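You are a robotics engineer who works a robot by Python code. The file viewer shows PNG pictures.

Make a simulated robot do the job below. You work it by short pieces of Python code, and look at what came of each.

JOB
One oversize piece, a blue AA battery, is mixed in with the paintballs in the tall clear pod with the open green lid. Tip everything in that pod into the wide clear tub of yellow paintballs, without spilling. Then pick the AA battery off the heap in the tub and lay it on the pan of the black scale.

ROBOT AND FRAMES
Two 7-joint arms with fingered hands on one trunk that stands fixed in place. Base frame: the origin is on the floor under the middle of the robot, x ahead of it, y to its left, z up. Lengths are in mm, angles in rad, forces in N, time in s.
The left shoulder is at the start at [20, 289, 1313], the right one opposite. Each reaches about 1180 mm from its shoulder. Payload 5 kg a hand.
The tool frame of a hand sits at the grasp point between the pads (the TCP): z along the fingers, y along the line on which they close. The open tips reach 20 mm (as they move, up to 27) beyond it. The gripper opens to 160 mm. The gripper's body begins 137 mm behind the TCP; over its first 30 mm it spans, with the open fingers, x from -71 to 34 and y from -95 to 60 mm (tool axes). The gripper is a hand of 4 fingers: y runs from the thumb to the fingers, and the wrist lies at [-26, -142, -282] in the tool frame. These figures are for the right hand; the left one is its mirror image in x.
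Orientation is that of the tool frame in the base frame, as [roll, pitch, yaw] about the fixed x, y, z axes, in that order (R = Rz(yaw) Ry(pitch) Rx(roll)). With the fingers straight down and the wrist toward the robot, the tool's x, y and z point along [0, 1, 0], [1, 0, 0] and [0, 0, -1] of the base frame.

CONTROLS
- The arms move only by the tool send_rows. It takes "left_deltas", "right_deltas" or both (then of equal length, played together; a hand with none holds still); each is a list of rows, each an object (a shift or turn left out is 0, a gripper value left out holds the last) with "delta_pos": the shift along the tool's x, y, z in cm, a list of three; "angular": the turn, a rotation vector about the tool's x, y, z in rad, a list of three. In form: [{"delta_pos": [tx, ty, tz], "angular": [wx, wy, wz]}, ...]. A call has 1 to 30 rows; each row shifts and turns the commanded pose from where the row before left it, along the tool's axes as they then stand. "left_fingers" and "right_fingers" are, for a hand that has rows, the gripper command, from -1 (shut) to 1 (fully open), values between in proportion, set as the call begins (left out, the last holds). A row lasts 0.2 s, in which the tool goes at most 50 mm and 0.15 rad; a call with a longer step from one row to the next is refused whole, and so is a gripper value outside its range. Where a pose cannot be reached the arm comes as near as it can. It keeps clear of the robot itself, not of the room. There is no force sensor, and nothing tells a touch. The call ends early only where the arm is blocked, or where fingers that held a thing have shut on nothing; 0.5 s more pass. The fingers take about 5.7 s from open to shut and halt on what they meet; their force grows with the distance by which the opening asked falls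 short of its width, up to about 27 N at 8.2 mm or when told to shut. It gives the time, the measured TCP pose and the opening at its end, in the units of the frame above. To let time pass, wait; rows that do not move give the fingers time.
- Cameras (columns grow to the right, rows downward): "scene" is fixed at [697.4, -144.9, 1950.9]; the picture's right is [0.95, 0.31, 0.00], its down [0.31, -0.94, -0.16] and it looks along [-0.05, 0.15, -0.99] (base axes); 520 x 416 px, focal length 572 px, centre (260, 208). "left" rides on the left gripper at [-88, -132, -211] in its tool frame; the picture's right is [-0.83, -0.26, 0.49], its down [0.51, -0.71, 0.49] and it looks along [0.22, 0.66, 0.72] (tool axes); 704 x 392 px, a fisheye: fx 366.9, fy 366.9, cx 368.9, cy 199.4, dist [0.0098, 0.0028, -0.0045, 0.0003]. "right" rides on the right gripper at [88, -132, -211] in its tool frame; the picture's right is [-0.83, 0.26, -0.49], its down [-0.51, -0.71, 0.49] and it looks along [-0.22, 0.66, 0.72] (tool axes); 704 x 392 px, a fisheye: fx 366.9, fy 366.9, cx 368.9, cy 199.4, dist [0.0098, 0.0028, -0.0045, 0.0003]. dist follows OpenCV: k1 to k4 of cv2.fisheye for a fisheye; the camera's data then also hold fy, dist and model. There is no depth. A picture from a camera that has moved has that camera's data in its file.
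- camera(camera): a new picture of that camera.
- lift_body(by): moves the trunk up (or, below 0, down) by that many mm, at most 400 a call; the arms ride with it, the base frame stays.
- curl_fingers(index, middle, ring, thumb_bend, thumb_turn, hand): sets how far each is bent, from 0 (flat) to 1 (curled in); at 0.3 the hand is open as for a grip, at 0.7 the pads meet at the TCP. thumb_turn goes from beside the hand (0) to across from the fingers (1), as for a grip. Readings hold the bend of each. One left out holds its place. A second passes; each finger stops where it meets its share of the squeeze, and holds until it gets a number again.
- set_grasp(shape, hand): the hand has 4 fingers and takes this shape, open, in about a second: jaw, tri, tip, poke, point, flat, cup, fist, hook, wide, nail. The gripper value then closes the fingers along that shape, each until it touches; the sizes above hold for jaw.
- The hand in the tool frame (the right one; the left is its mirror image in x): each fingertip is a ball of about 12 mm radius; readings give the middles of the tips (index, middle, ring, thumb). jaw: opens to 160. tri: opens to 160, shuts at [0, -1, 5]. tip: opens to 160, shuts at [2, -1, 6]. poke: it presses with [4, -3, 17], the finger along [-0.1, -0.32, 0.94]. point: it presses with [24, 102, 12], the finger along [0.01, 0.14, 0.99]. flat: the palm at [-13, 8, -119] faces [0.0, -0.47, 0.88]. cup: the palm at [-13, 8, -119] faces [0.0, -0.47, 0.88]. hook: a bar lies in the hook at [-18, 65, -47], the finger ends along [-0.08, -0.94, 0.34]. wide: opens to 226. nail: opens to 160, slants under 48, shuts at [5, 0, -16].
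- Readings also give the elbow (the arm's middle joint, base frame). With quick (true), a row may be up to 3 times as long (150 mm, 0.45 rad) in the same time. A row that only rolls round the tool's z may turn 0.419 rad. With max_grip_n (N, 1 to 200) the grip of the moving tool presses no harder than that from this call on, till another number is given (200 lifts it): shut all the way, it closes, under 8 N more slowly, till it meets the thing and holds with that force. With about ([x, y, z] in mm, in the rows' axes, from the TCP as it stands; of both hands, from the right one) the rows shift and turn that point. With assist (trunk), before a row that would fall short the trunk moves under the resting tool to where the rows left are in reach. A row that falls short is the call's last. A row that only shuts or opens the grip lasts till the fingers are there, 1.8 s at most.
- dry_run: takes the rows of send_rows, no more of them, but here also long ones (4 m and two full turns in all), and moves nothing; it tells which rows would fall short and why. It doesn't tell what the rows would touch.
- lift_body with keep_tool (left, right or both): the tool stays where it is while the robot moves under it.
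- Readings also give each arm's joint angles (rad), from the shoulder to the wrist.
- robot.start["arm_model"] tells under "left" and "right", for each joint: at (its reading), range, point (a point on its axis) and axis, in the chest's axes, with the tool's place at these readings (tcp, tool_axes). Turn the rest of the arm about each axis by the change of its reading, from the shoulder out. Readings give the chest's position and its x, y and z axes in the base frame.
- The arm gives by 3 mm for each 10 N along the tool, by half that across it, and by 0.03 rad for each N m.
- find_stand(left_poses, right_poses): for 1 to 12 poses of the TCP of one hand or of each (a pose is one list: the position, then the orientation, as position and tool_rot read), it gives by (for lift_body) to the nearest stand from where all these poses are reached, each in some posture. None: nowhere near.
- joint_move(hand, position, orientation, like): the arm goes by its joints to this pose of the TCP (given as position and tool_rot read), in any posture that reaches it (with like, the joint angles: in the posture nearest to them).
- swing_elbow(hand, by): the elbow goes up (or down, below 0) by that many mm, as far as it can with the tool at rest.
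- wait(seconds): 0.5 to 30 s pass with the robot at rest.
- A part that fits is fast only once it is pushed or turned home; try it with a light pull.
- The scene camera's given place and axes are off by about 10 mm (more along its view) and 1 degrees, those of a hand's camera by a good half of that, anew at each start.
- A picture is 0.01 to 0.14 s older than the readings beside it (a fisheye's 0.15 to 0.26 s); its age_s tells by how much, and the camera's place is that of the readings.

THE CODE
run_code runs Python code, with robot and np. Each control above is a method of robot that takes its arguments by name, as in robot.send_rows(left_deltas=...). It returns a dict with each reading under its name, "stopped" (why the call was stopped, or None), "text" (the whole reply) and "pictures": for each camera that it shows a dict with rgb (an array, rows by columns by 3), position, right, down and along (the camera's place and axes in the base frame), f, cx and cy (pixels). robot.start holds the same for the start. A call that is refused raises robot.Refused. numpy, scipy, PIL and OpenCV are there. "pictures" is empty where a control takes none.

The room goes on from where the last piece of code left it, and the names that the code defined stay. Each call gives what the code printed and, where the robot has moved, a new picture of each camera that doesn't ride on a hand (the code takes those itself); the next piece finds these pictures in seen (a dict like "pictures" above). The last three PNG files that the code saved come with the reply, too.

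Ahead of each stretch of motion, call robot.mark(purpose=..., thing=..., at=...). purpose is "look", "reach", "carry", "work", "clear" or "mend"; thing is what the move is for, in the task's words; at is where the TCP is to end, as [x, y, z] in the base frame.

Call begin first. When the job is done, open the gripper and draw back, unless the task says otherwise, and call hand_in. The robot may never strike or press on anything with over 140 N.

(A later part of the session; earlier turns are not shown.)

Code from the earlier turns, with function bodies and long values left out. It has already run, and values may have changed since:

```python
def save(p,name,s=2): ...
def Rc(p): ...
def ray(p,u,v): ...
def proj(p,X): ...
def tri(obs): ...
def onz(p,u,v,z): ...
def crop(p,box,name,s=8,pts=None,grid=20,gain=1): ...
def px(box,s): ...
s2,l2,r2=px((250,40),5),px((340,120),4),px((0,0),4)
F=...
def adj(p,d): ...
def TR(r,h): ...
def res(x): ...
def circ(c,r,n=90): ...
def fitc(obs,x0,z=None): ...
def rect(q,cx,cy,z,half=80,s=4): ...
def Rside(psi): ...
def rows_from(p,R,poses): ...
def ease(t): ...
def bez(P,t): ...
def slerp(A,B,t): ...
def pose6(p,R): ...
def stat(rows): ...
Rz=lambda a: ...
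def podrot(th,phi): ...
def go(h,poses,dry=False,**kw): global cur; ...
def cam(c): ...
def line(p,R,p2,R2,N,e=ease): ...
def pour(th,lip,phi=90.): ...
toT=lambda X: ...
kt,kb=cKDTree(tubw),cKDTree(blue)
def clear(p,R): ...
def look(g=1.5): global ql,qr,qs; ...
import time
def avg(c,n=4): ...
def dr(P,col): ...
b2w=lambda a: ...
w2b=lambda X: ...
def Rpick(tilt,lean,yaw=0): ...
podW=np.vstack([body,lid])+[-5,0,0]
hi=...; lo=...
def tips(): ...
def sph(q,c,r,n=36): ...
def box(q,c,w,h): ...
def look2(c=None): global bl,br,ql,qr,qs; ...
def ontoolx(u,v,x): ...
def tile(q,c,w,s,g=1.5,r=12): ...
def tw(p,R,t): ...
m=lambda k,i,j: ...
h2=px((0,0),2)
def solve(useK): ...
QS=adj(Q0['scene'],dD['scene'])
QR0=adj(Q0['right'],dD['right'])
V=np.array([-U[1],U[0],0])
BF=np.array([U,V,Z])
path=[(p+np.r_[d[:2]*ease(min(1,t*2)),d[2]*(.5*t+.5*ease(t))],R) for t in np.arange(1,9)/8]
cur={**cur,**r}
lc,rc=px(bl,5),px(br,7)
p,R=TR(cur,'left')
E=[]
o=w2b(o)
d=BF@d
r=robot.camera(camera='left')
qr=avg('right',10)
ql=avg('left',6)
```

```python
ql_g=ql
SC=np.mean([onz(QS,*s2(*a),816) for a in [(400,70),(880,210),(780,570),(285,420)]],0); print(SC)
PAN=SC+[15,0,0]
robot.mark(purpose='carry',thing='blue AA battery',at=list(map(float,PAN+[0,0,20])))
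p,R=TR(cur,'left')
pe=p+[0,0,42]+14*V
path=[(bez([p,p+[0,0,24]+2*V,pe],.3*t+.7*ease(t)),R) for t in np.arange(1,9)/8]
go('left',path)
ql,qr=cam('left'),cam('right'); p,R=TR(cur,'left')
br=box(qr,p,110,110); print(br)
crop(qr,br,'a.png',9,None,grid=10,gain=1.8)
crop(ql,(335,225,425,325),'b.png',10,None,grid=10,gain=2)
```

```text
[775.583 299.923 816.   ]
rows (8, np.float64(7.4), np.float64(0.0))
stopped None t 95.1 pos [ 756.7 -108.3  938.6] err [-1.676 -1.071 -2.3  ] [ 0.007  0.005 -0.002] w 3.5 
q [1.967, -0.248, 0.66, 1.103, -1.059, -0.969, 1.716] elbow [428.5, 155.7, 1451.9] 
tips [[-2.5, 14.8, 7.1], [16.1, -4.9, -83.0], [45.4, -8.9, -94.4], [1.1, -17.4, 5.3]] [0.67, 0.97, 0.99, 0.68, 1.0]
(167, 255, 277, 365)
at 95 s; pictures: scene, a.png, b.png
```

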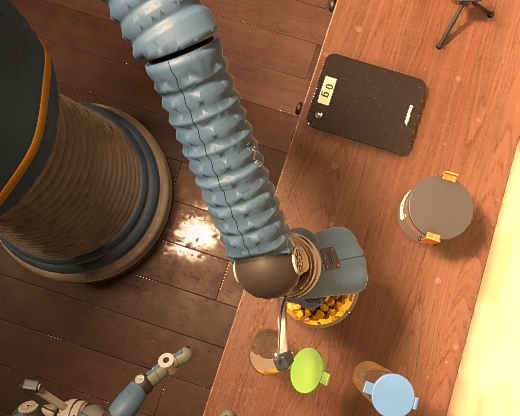

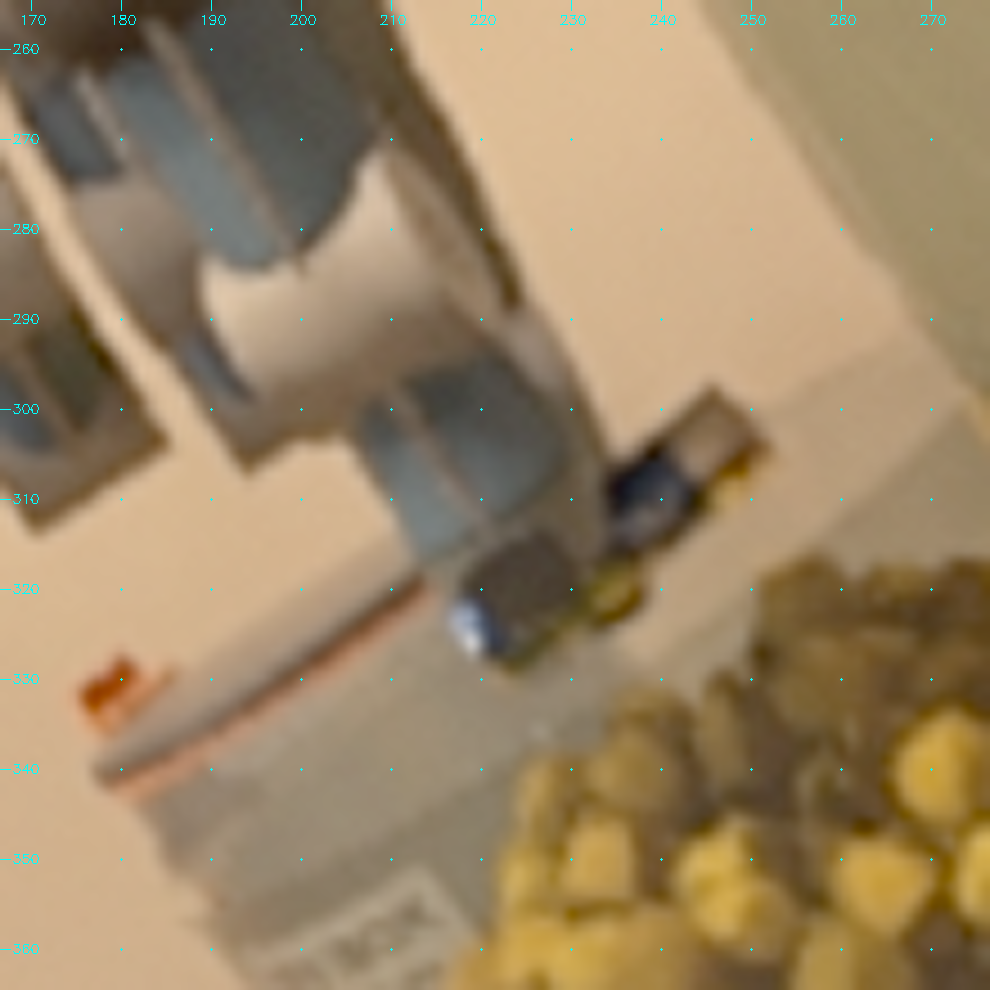

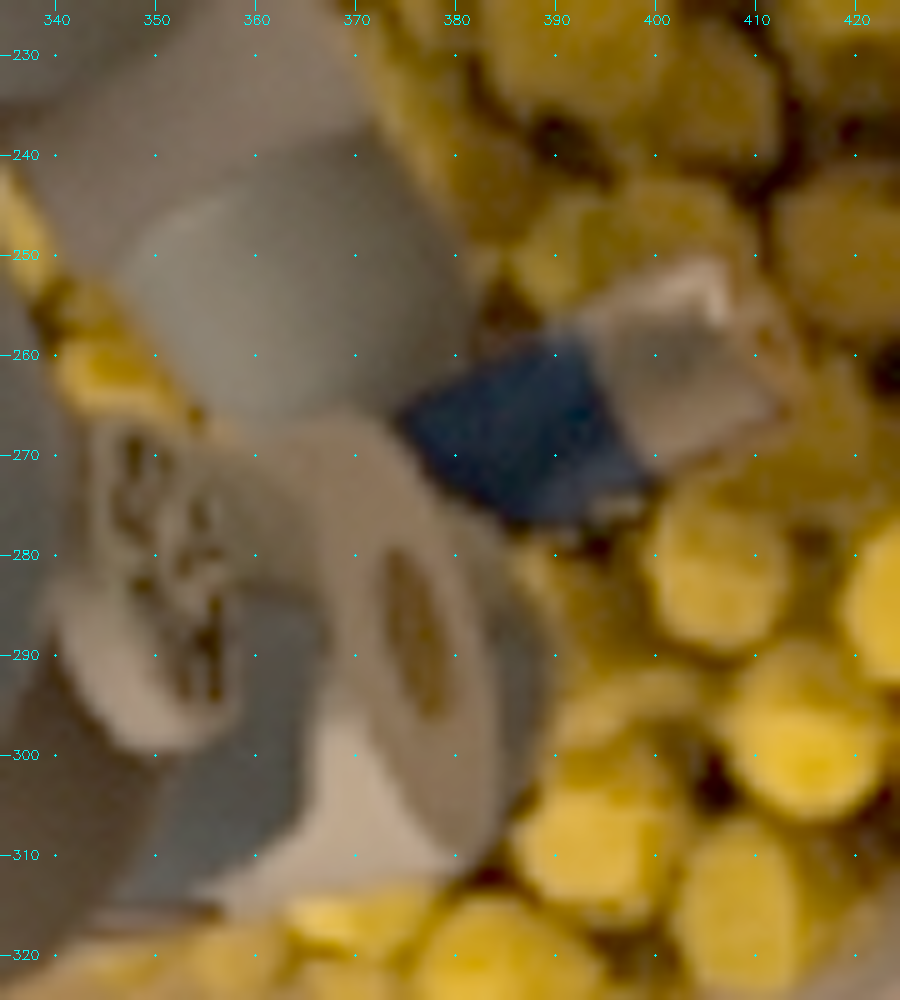

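```python
lc,rc=px((335,225),10),px(br,9)
E=[]
for a,b in [((622,418),(682,460)),((762,338),(741,415))]:
    x=tri([(ql,*lc(*a)),(qr,*rc(*b))]); print(x,(x[0]-p)@R); E.append((x[0]-p)@R)
o,d=ray(qr,*rc(478,632)); o=(o-p)@R; d=d@R
for y in (-3,-5,-7): print(o+d*(y-o[1])/d[1])
ql_1=ql
time.sleep(2.5); ql=avg('left',4); time.sleep(2.5); qr=avg('right',4); ql=avg('left',4)
crop(qr,br,'a.png',9,None,grid=10,gain=1.8)
crop(ql,(335,225,425,325),'b.png',10,None,grid=10,gain=2)
qs=avg('scene',4); crop(qs,(290,40,440,170),'c.png',7,np.vstack([circ(PAN,5)]),gain=1.6)
```

```text
(array([ 765.133, -130.19 ,  930.297]), [0.4, 0.4]) [-22.479  -2.711  10.323]
(array([ 771.714, -139.07 ,  930.555]), [0.4, 0.4]) [-33.528  -2.299  10.373]
[13.986 -3.    12.529]
[13.804 -5.    12.853]
[13.621 -7.    13.177]
at 95 s; pictures: a.png, b.png, c.png
```

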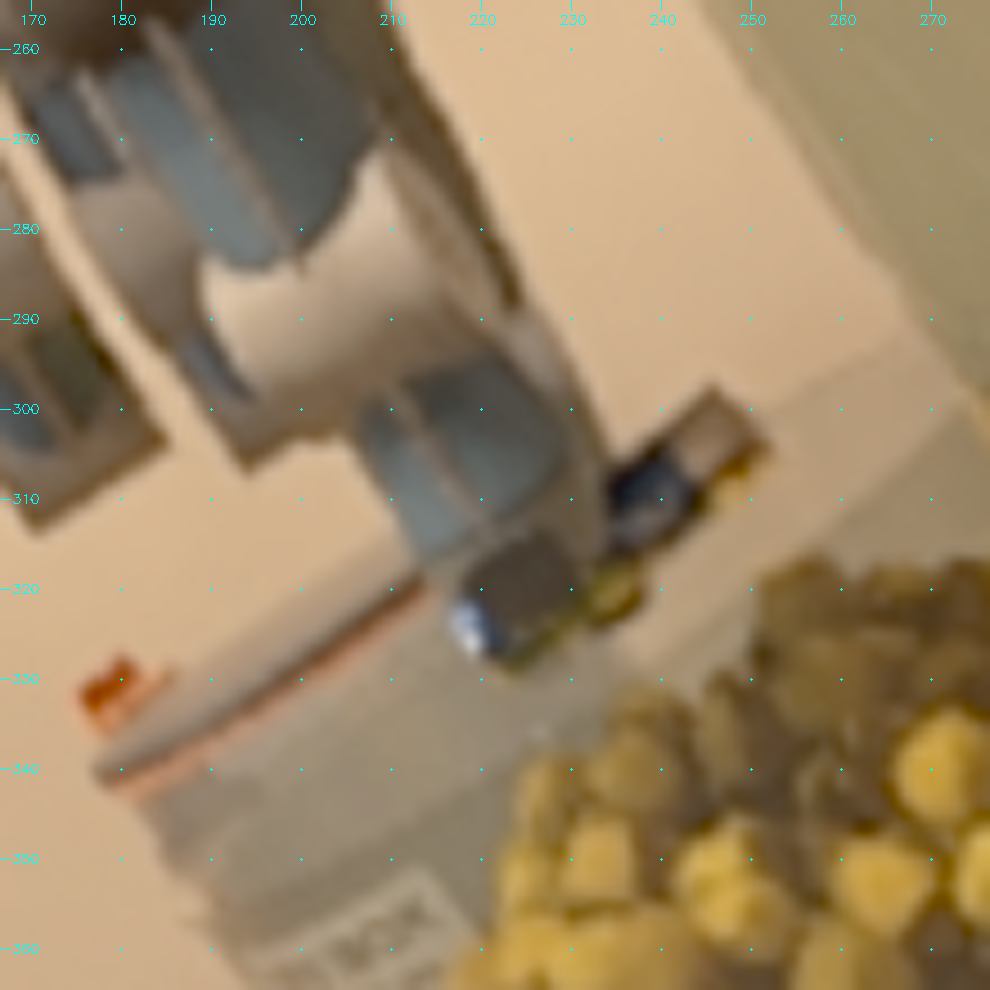

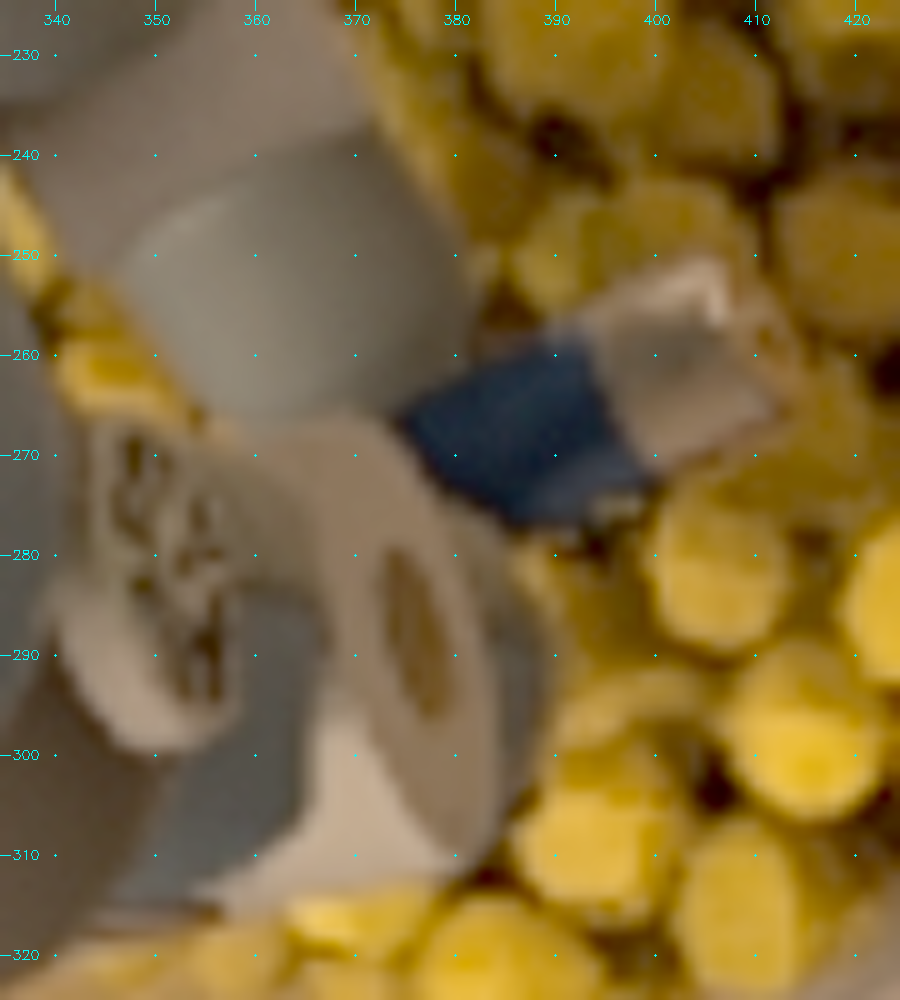

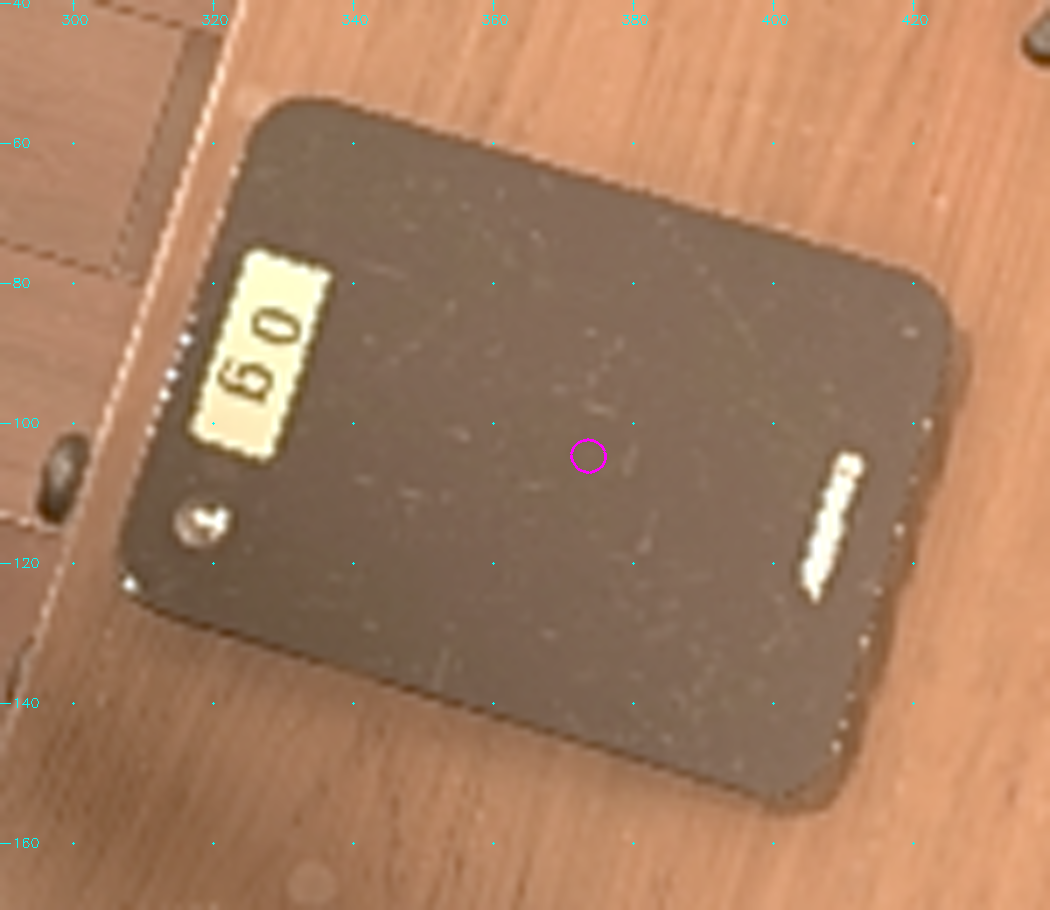

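```python
Rd=np.array([[0,1,0],[1,0,0],[0,0,-1.]]).T
BT=np.array([-9.5,-3,11.8])
pl=np.array([790,300,815.8+7.2])-Rd@BT
p,R=TR(cur,'left'); ph=pl+[0,0,6]
N=22
path=[(bez([p,p+[5,20,70],ph+[0,-60,190],ph+[0,0,70],ph],.12*t+.88*ease(t)),slerp(R,Rd,ease(np.clip((t-.12)/.75,0,1)))) for t in np.arange(1,N+1)/N]
for a,b in path: print(a+b@BT,round(kt.query(a+b@BT)[0]),round(np.linalg.norm(np.maximum(0,np.maximum(lo-(podW-a)@b,(podW-a)@b-hi)),axis=1).min()))
go('left',path,dry=True)
robot.mark(purpose='carry',thing='blue AA battery, to the pan of the black scale',at=list(map(float,pl)))
go('left',path)
def look3():
    global qs,ql,qr
    qs,ql,qr=cam('scene'),cam('left'),cam('right')
    crop(qs,(270,20,440,170),'a.png',6,None,gain=1.3,grid=0)
    crop(ql,(0,0,704,392),'b.png',2,None,grid=0,gain=2)
    crop(ql,(335,225,425,325),'c.png',10,None,grid=10,gain=2)
look3()
```

```text
[ 757.471 -118.865  931.442] 44 18
[ 758.015 -115.621  936.966] 48 21
[ 758.988 -108.497  944.394] 55 26
[760.446 -95.738 952.908] 64 37
[762.452 -76.093 961.581] 64 55
[765.012 -49.137 969.417] 56 81
[768.051 -15.407 975.423] 56 116
[771.416  23.67  978.704] 73 157
[774.909  65.994 978.563] 104 202
[778.311 109.118 974.589] 140 249
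[781.424 150.598 966.713] 176 295
[784.091 188.318 955.234] 211 337
[786.22  220.73  940.788] 241 375
[787.791 246.985 924.281] 267 406
[788.844 266.943 906.781] 287 430
[789.472 281.076 889.391] 302 448
[789.792 290.288 873.127] 313 459
[789.924 295.706 858.813] 320 465
[789.973 298.474 847.024] 324 468
[789.996 299.619 838.066] 326 469
[790.    299.957 832.042] 327 469
[790. 300. 829.] 327 469
rows (22, np.float64(43.3), np.float64(0.06))
every row is in reach
left fingertips at the last pose, as now bent (base frame): [[808.0, 307.0, 834.0], [788.0, 326.0, 923.0], [784.0, 355.0, 935.0], [776.0, 311.0, 835.0]]
rows (22, np.float64(43.3), np.float64(0.06))
stopped None t 100.1 pos [794.  310.  840.8] err [1.  0.5 0. ] [-0.007  0.003 -0.003] w 3.5 
q [1.962, 0.475, 0.431, 1.6, -2.306, -0.407, 1.785] elbow [405.7, 480.0, 1436.4] 
tips [[-2.5, 14.8, 7.1], [16.1, -4.9, -83.0], [45.4, -8.9, -94.4], [1.1, -17.4, 5.3]] [0.67, 0.97, 0.99, 0.68, 1.0]
at 100 s; pictures: scene, a.png, b.png, c.png
```

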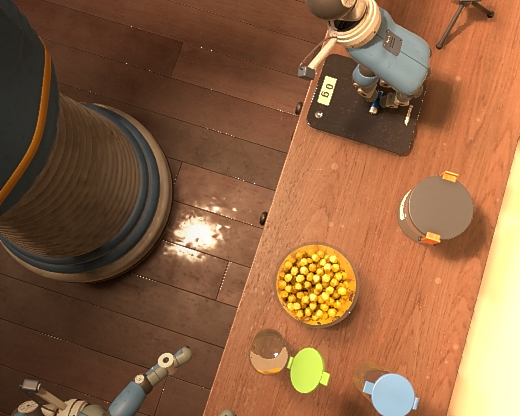

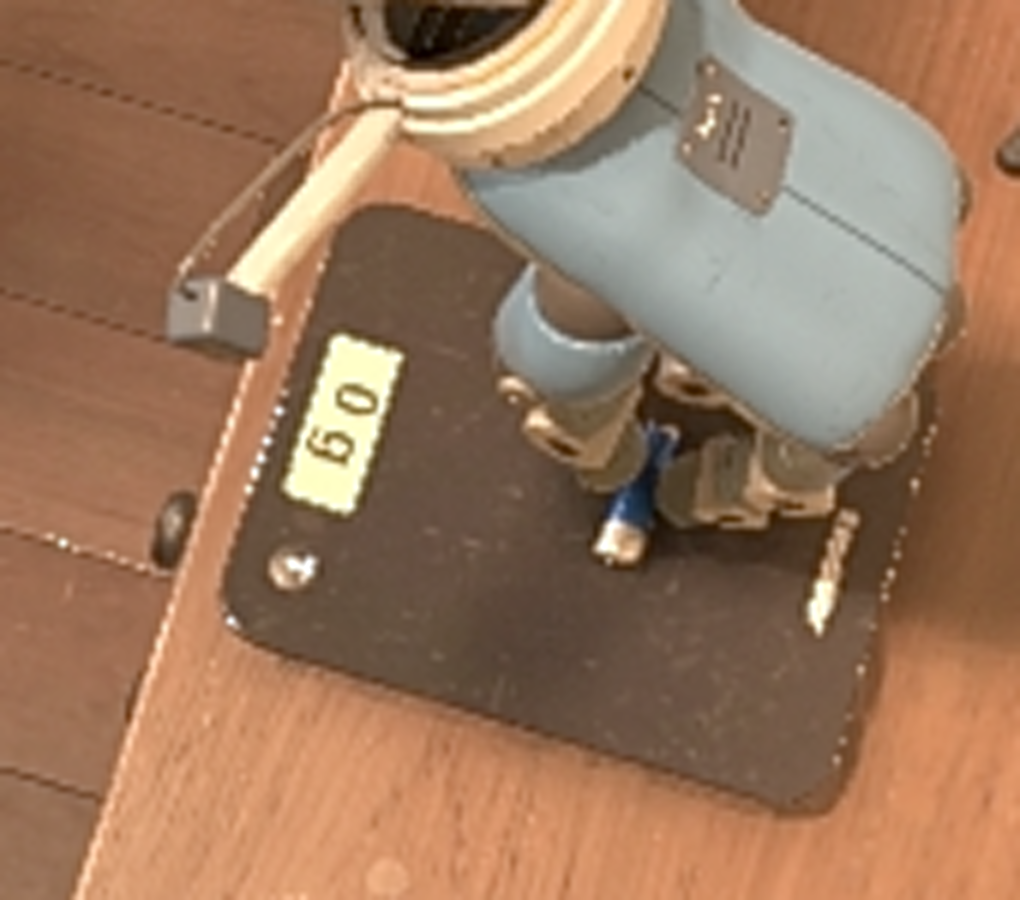

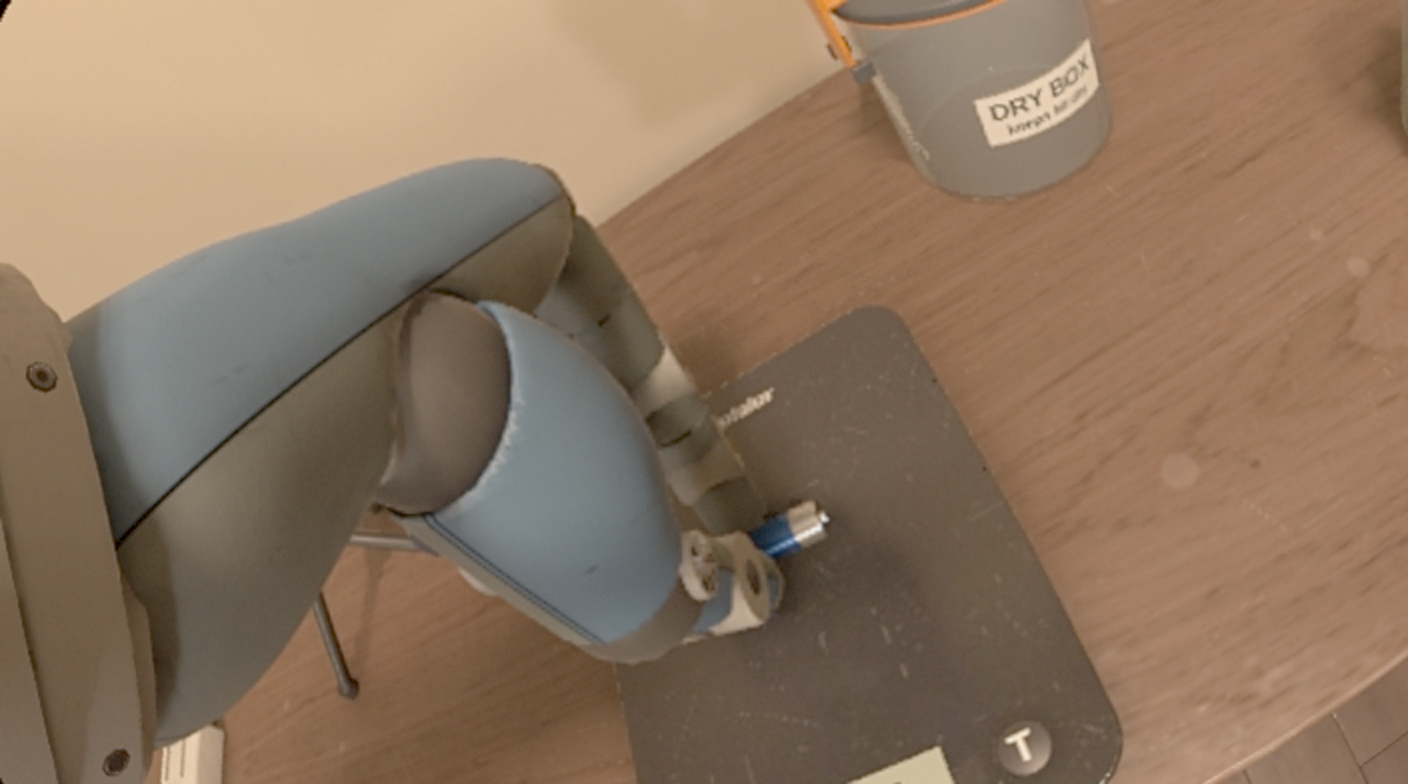

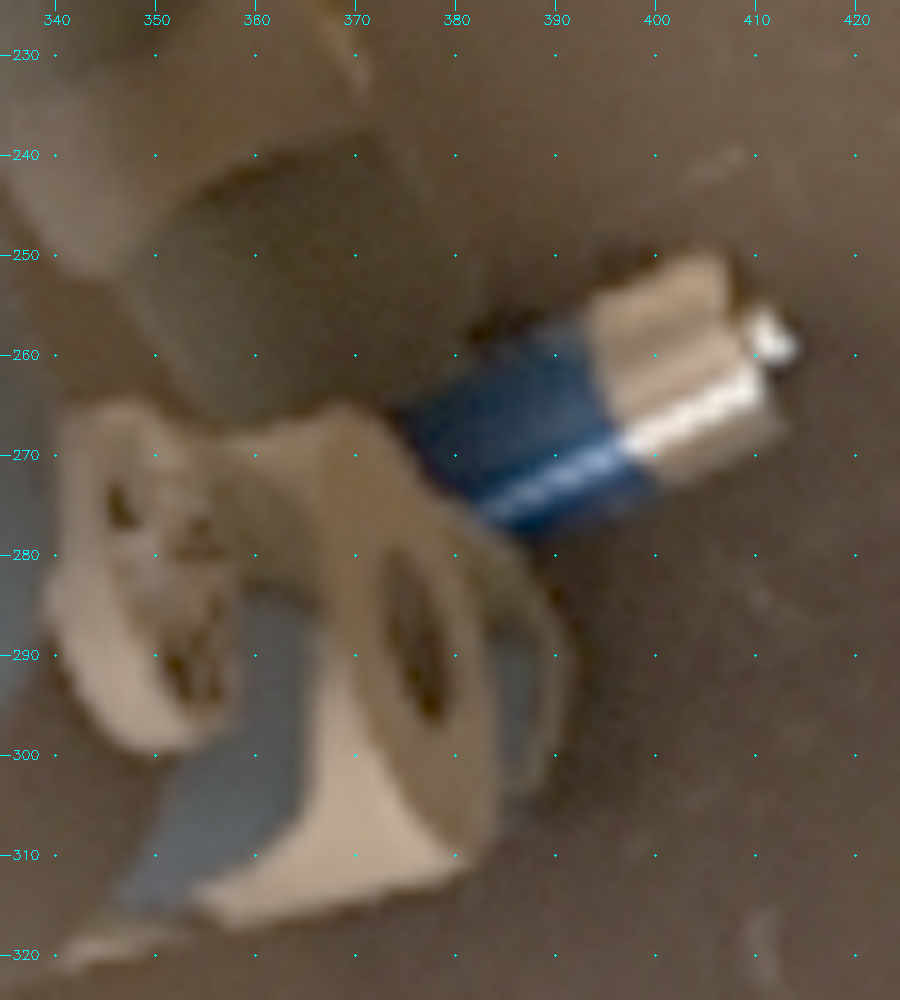

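```python
s4=px((290,40),7)
a=tri([(ql,*h2(939,746)),(qs,*s4(269,463)),(QR0,*F['dispA']['right'])]); print(a)
b=tri([(ql,*h2(773,393)),(qs,*s4(812,598)),(QR0,*r2(285,289))]); print(b)
print(tri([(ql,*h2(1180,470)),(qs,*F['spot1']['scene']),(QR0,*F['spot1']['right'])]))
zp=np.clip((a[0][2]+b[0][2]+2*815.8)/4,814.5,818); print(zp)
p,R=TR(cur,'left')
go('left',line(p,R,np.r_[p[:2],zp+19.3],R,3,lambda t:1-(1-t)**1.6)); look3()
```

```text
(array([701.431, 272.871, 811.756]), [1.8, 2.2, 0.5])
(array([867.031, 280.581, 813.205]), [3.0, 1.8, 1.4])
(array([751.272, 156.034, 795.869]), [0.7, 0.9, 0.4])
814.5
rows (3, np.float64(3.3), np.float64(0.0))
stopped None t 101.2 pos [795.6 309.8 841.2] err [ 1.6 -0.2  7.4] [-0.004 -0.009 -0.   ] w 3.5 
q [1.951, 0.476, 0.435, 1.588, -2.306, -0.398, 1.784] elbow [408.3, 481.0, 1433.0] 
tips [[-3.0, 12.8, 7.0], [16.3, -4.9, -83.5], [45.4, -8.9, -94.4], [1.2, -19.1, 6.0]] [0.68, 0.97, 0.99, 0.68, 1.0]
at 101 s; pictures: scene, a.png, b.png, c.png
```

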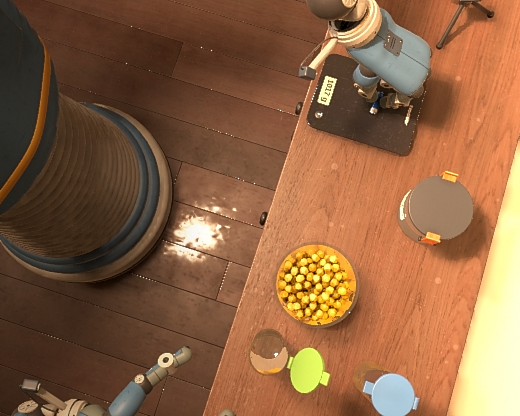

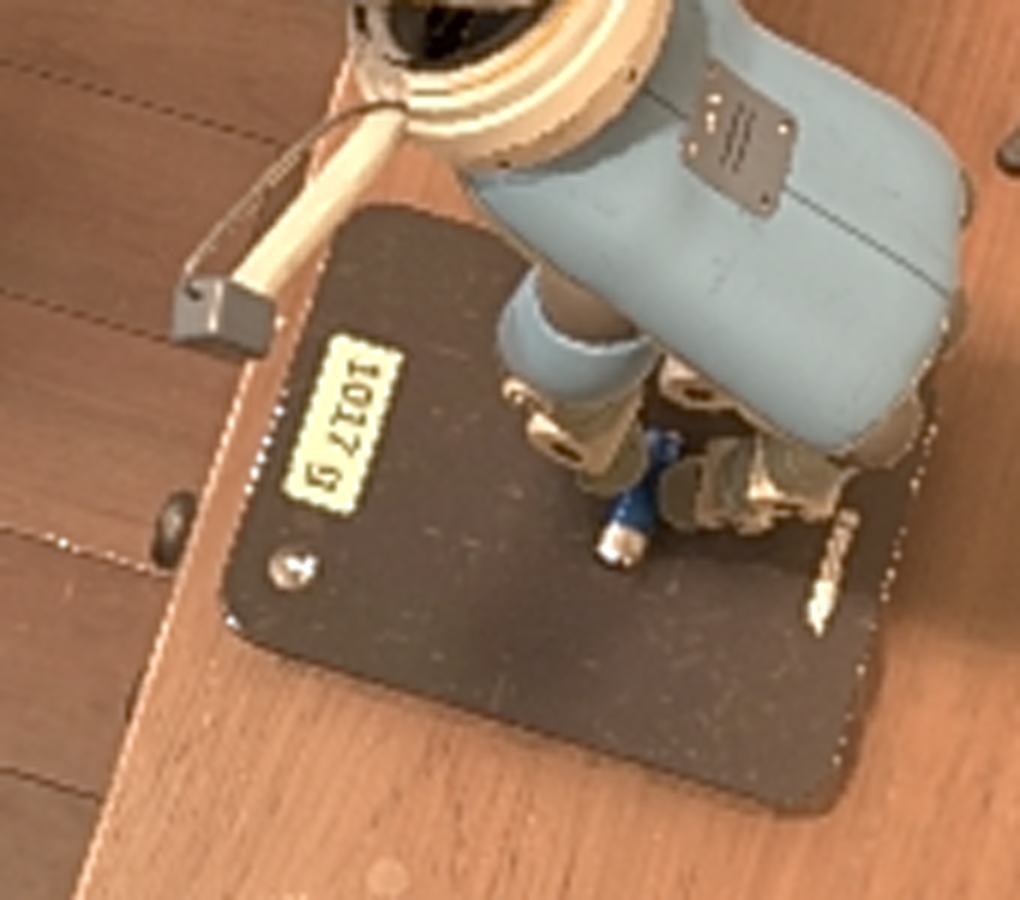

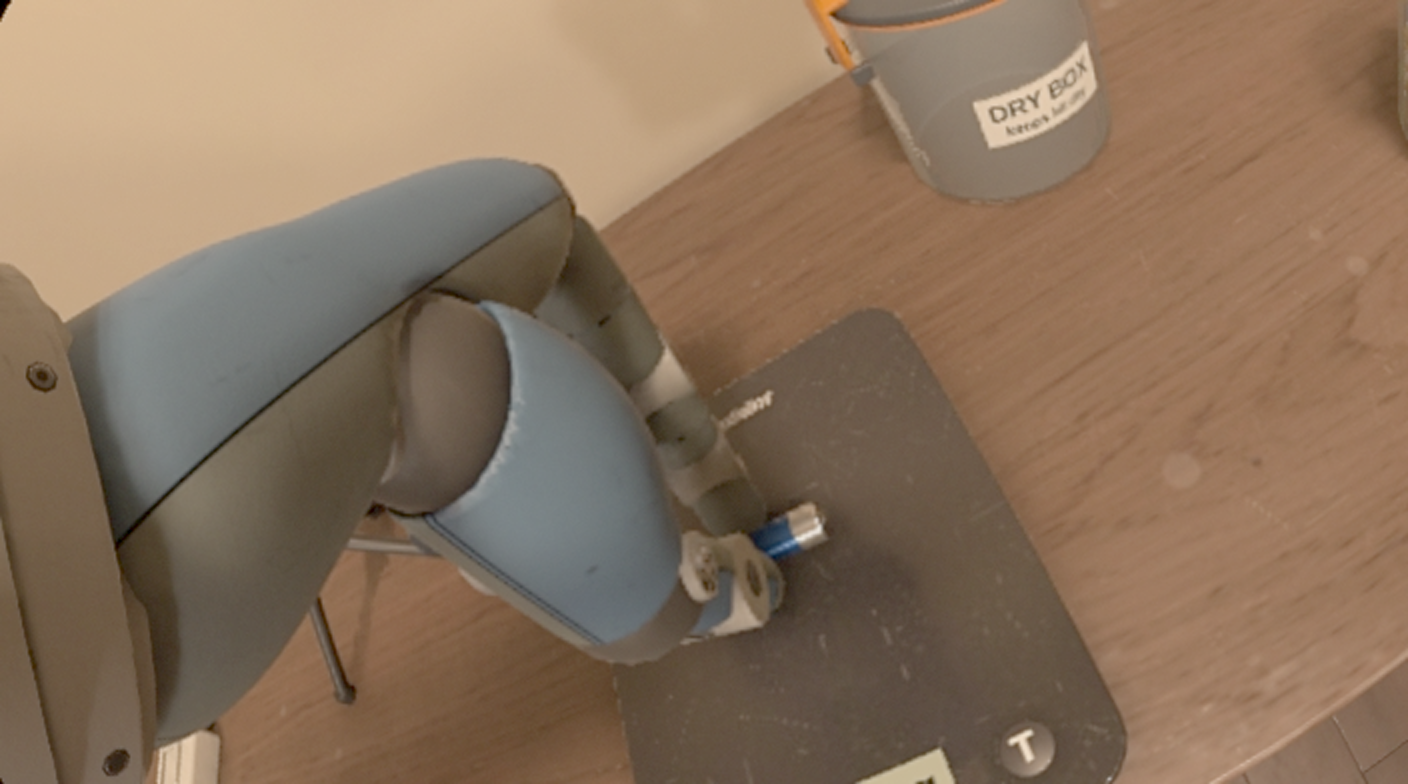

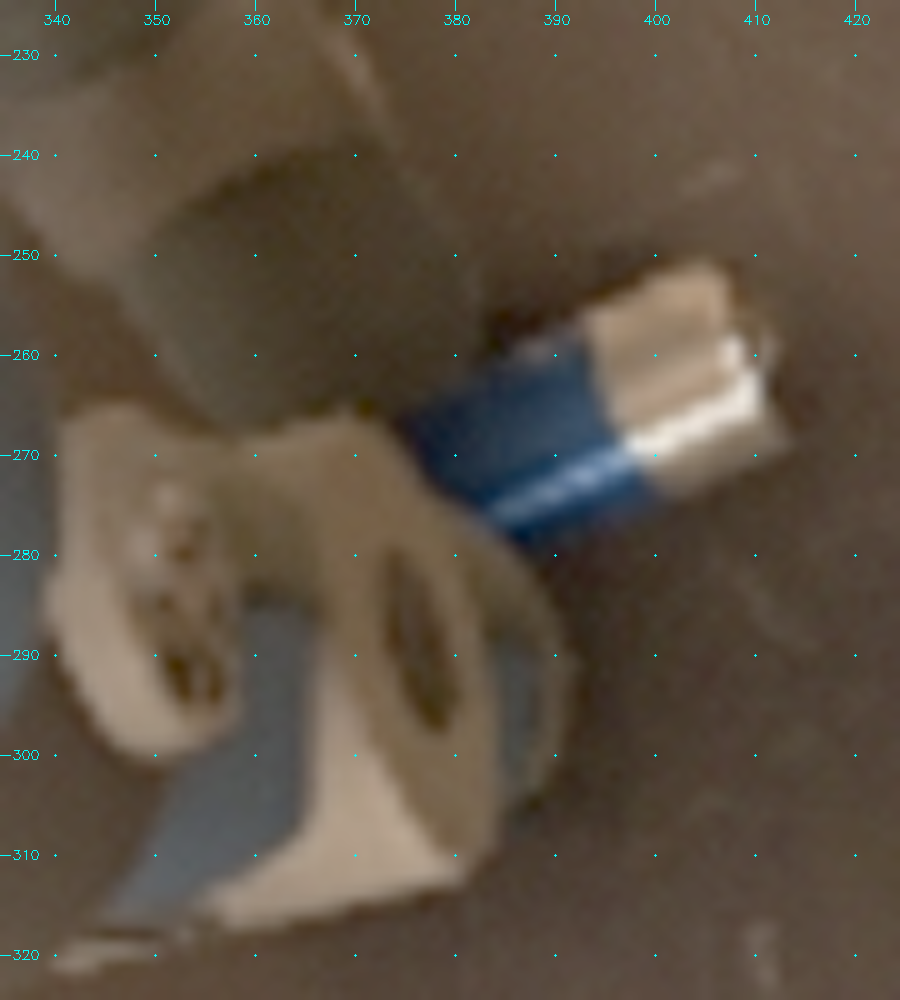

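```python
p,R=TR(cur,'left')
go('left',line(p,R,p+[0,0,3.5],R,2,lambda t:t)); time.sleep(.5); look3()
```

```text
rows (2, np.float64(1.8), np.float64(0.0))
stopped None t 102.0 pos [795.3 309.8 841.4] err [-0.3  0.  -3.3] [0.002 0.001 0.   ] w 3.5 
q [1.955, 0.476, 0.435, 1.593, -2.306, -0.401, 1.784] elbow [407.4, 479.8, 1438.2] 
tips [[-3.0, 12.8, 7.0], [16.3, -4.9, -83.5], [45.4, -8.9, -94.4], [1.2, -19.1, 6.0]] [0.67, 0.97, 0.99, 0.68, 1.0]
at 102 s; pictures: scene, a.png, b.png, c.png
```

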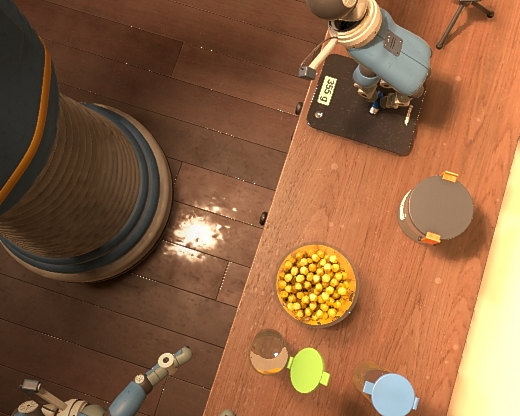

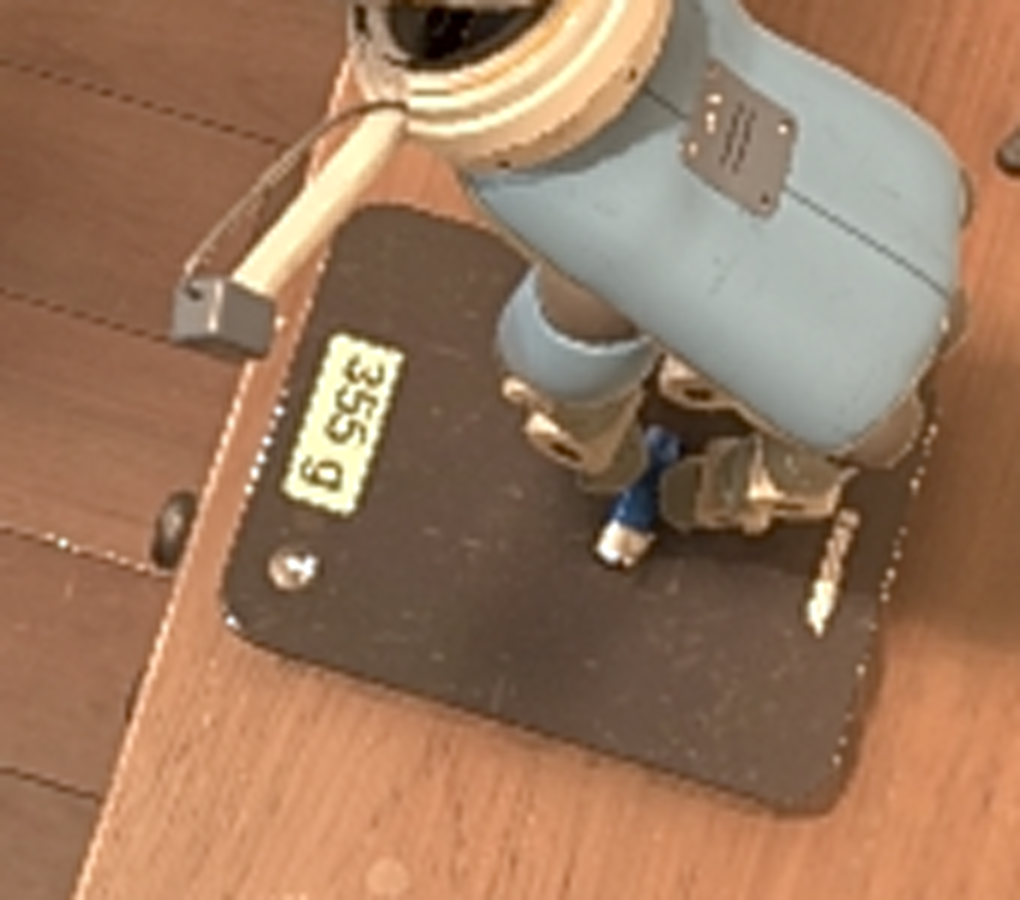

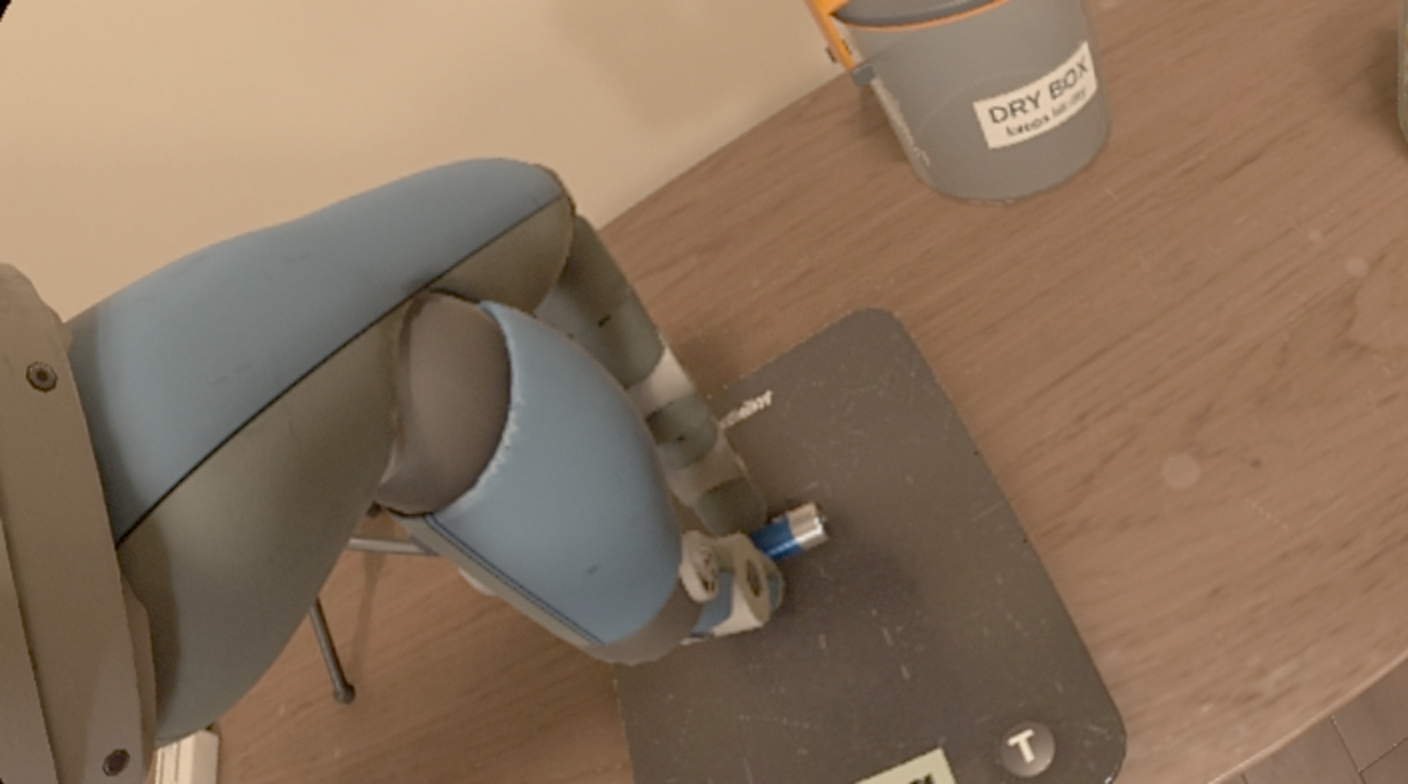

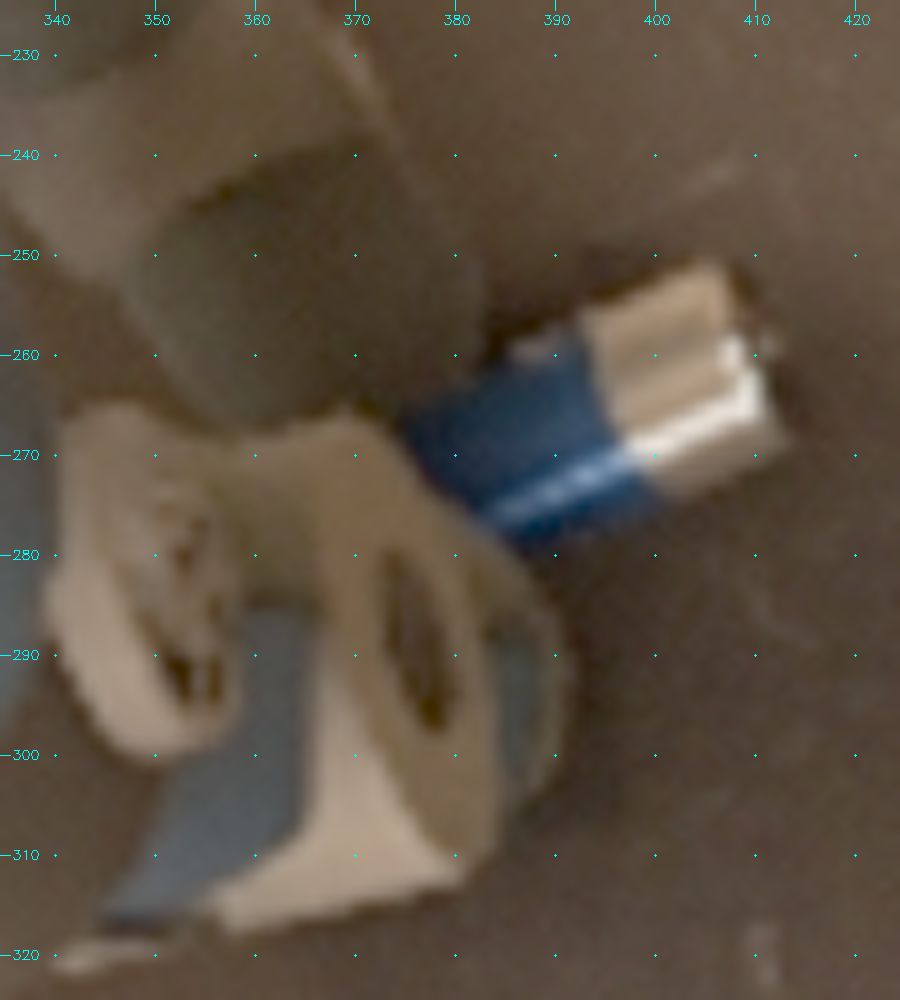

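```python
p,R=TR(cur,'left')
pout=np.array([700.,320.,1030.])
robot.mark(purpose='clear',thing='blue AA battery',at=list(map(float,pout)))
go('left',[(p+[0,0,z],R) for z in (1.3,1.6,2,2.5,3,3.5)],fingers=-0.55)
q1=cam('scene'); time.sleep(1.5); look3(); crop(q1,(270,20,440,170),'b.png',6,None,gain=1.3,grid=0)
```

```text
rows (6, np.float64(1.3), np.float64(0.0))
stopped None t 104.2 pos [793.5 309.9 841.9] err [-1.8  0.1 -3. ] [0.006 0.003 0.002] w 34.6 
q [1.962, 0.473, 0.429, 1.597, -2.293, -0.398, 1.777] elbow [406.7, 481.3, 1439.3] 
tips [[-1.3, 31.3, 7.3], [14.9, -5.4, -73.8], [45.1, -10.4, -86.4], [-0.2, -31.7, 4.3]] [0.6, 0.93, 0.95, 0.62, 1.0]
at 104 s; pictures: scene, a.png, c.png, b.png
```

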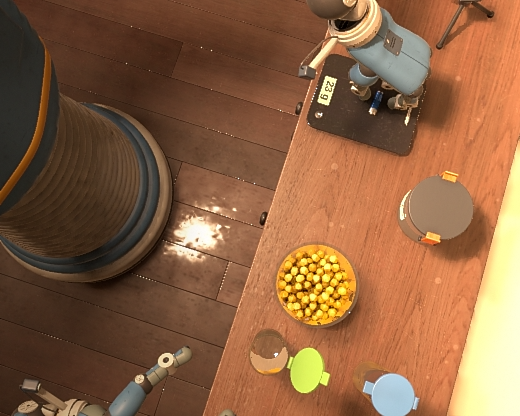

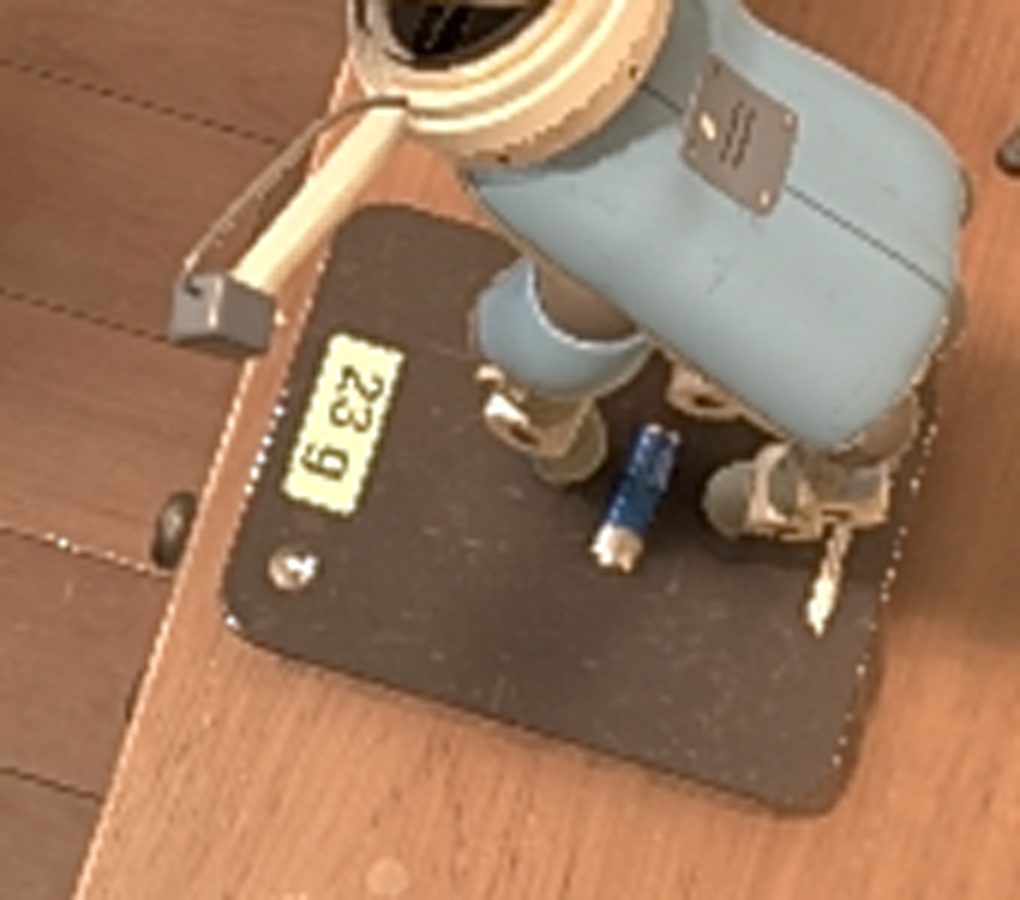

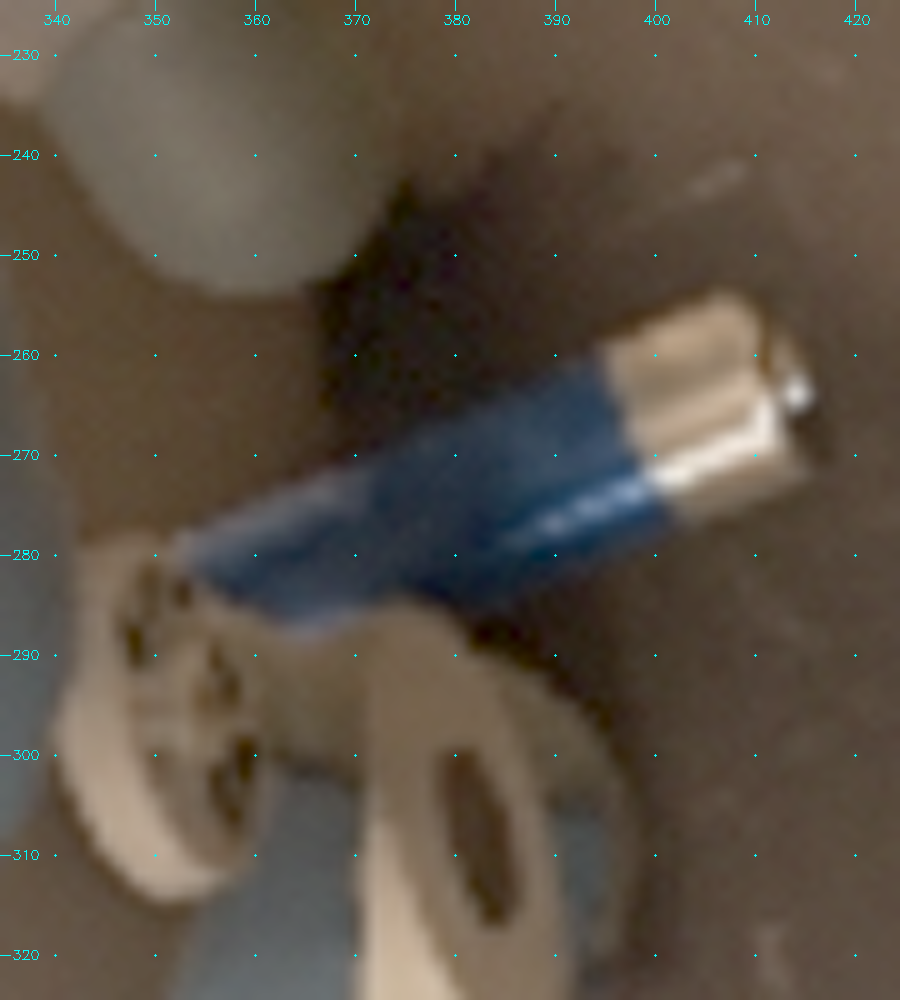

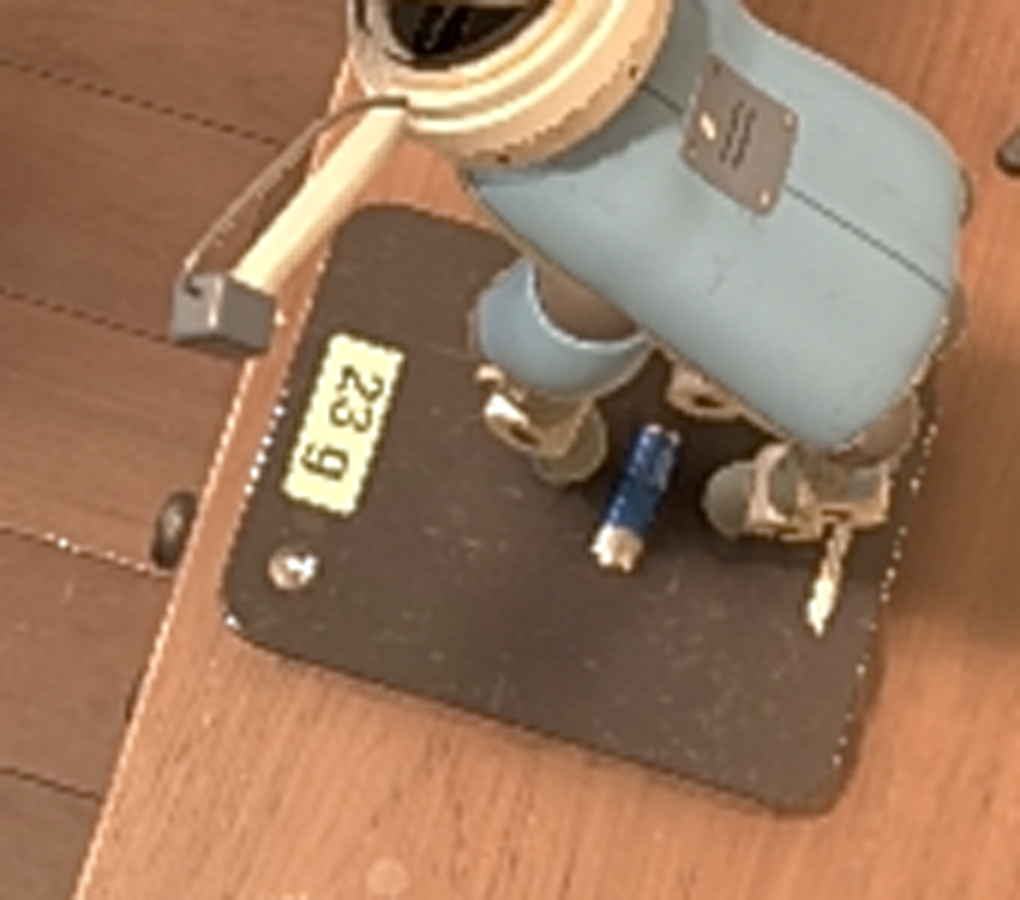

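```python
p,R=TR(cur,'left'); N=10
go('left',[(bez([p,p+[0,0,110],pout],.2*t+.8*ease(t)),R) for t in np.arange(1,N+1)/N],fingers=0.3)
qs,ql,qr=cam('scene'),cam('left'),cam('right')
save(qs,'a.png',3); crop(ql,(0,0,704,392),'b.png',2,None,grid=0,gain=1.5); crop(qr,(0,0,704,392),'c.png',2,None,grid=0,gain=1.5)
```

```text
rows (10, np.float64(29.4), np.float64(0.0))
stopped None t 106.8 pos [ 700.5  320.5 1027.6] err [ 0.5  0.5 -2.4] [-0.003 -0.004 -0.002] w 101.1 
q [2.485, 0.469, 0.218, 1.981, -2.028, -0.363, 1.658] elbow [289.6, 485.4, 1611.3] 
tips [[-0.1, 63.6, 7.0], [14.9, -5.4, -73.8], [45.1, -10.4, -86.4], [-0.1, -64.9, 3.5]] [0.43, 0.93, 0.95, 0.46, 1.0]
at 107 s; pictures: scene, a.png, b.png, c.png
```

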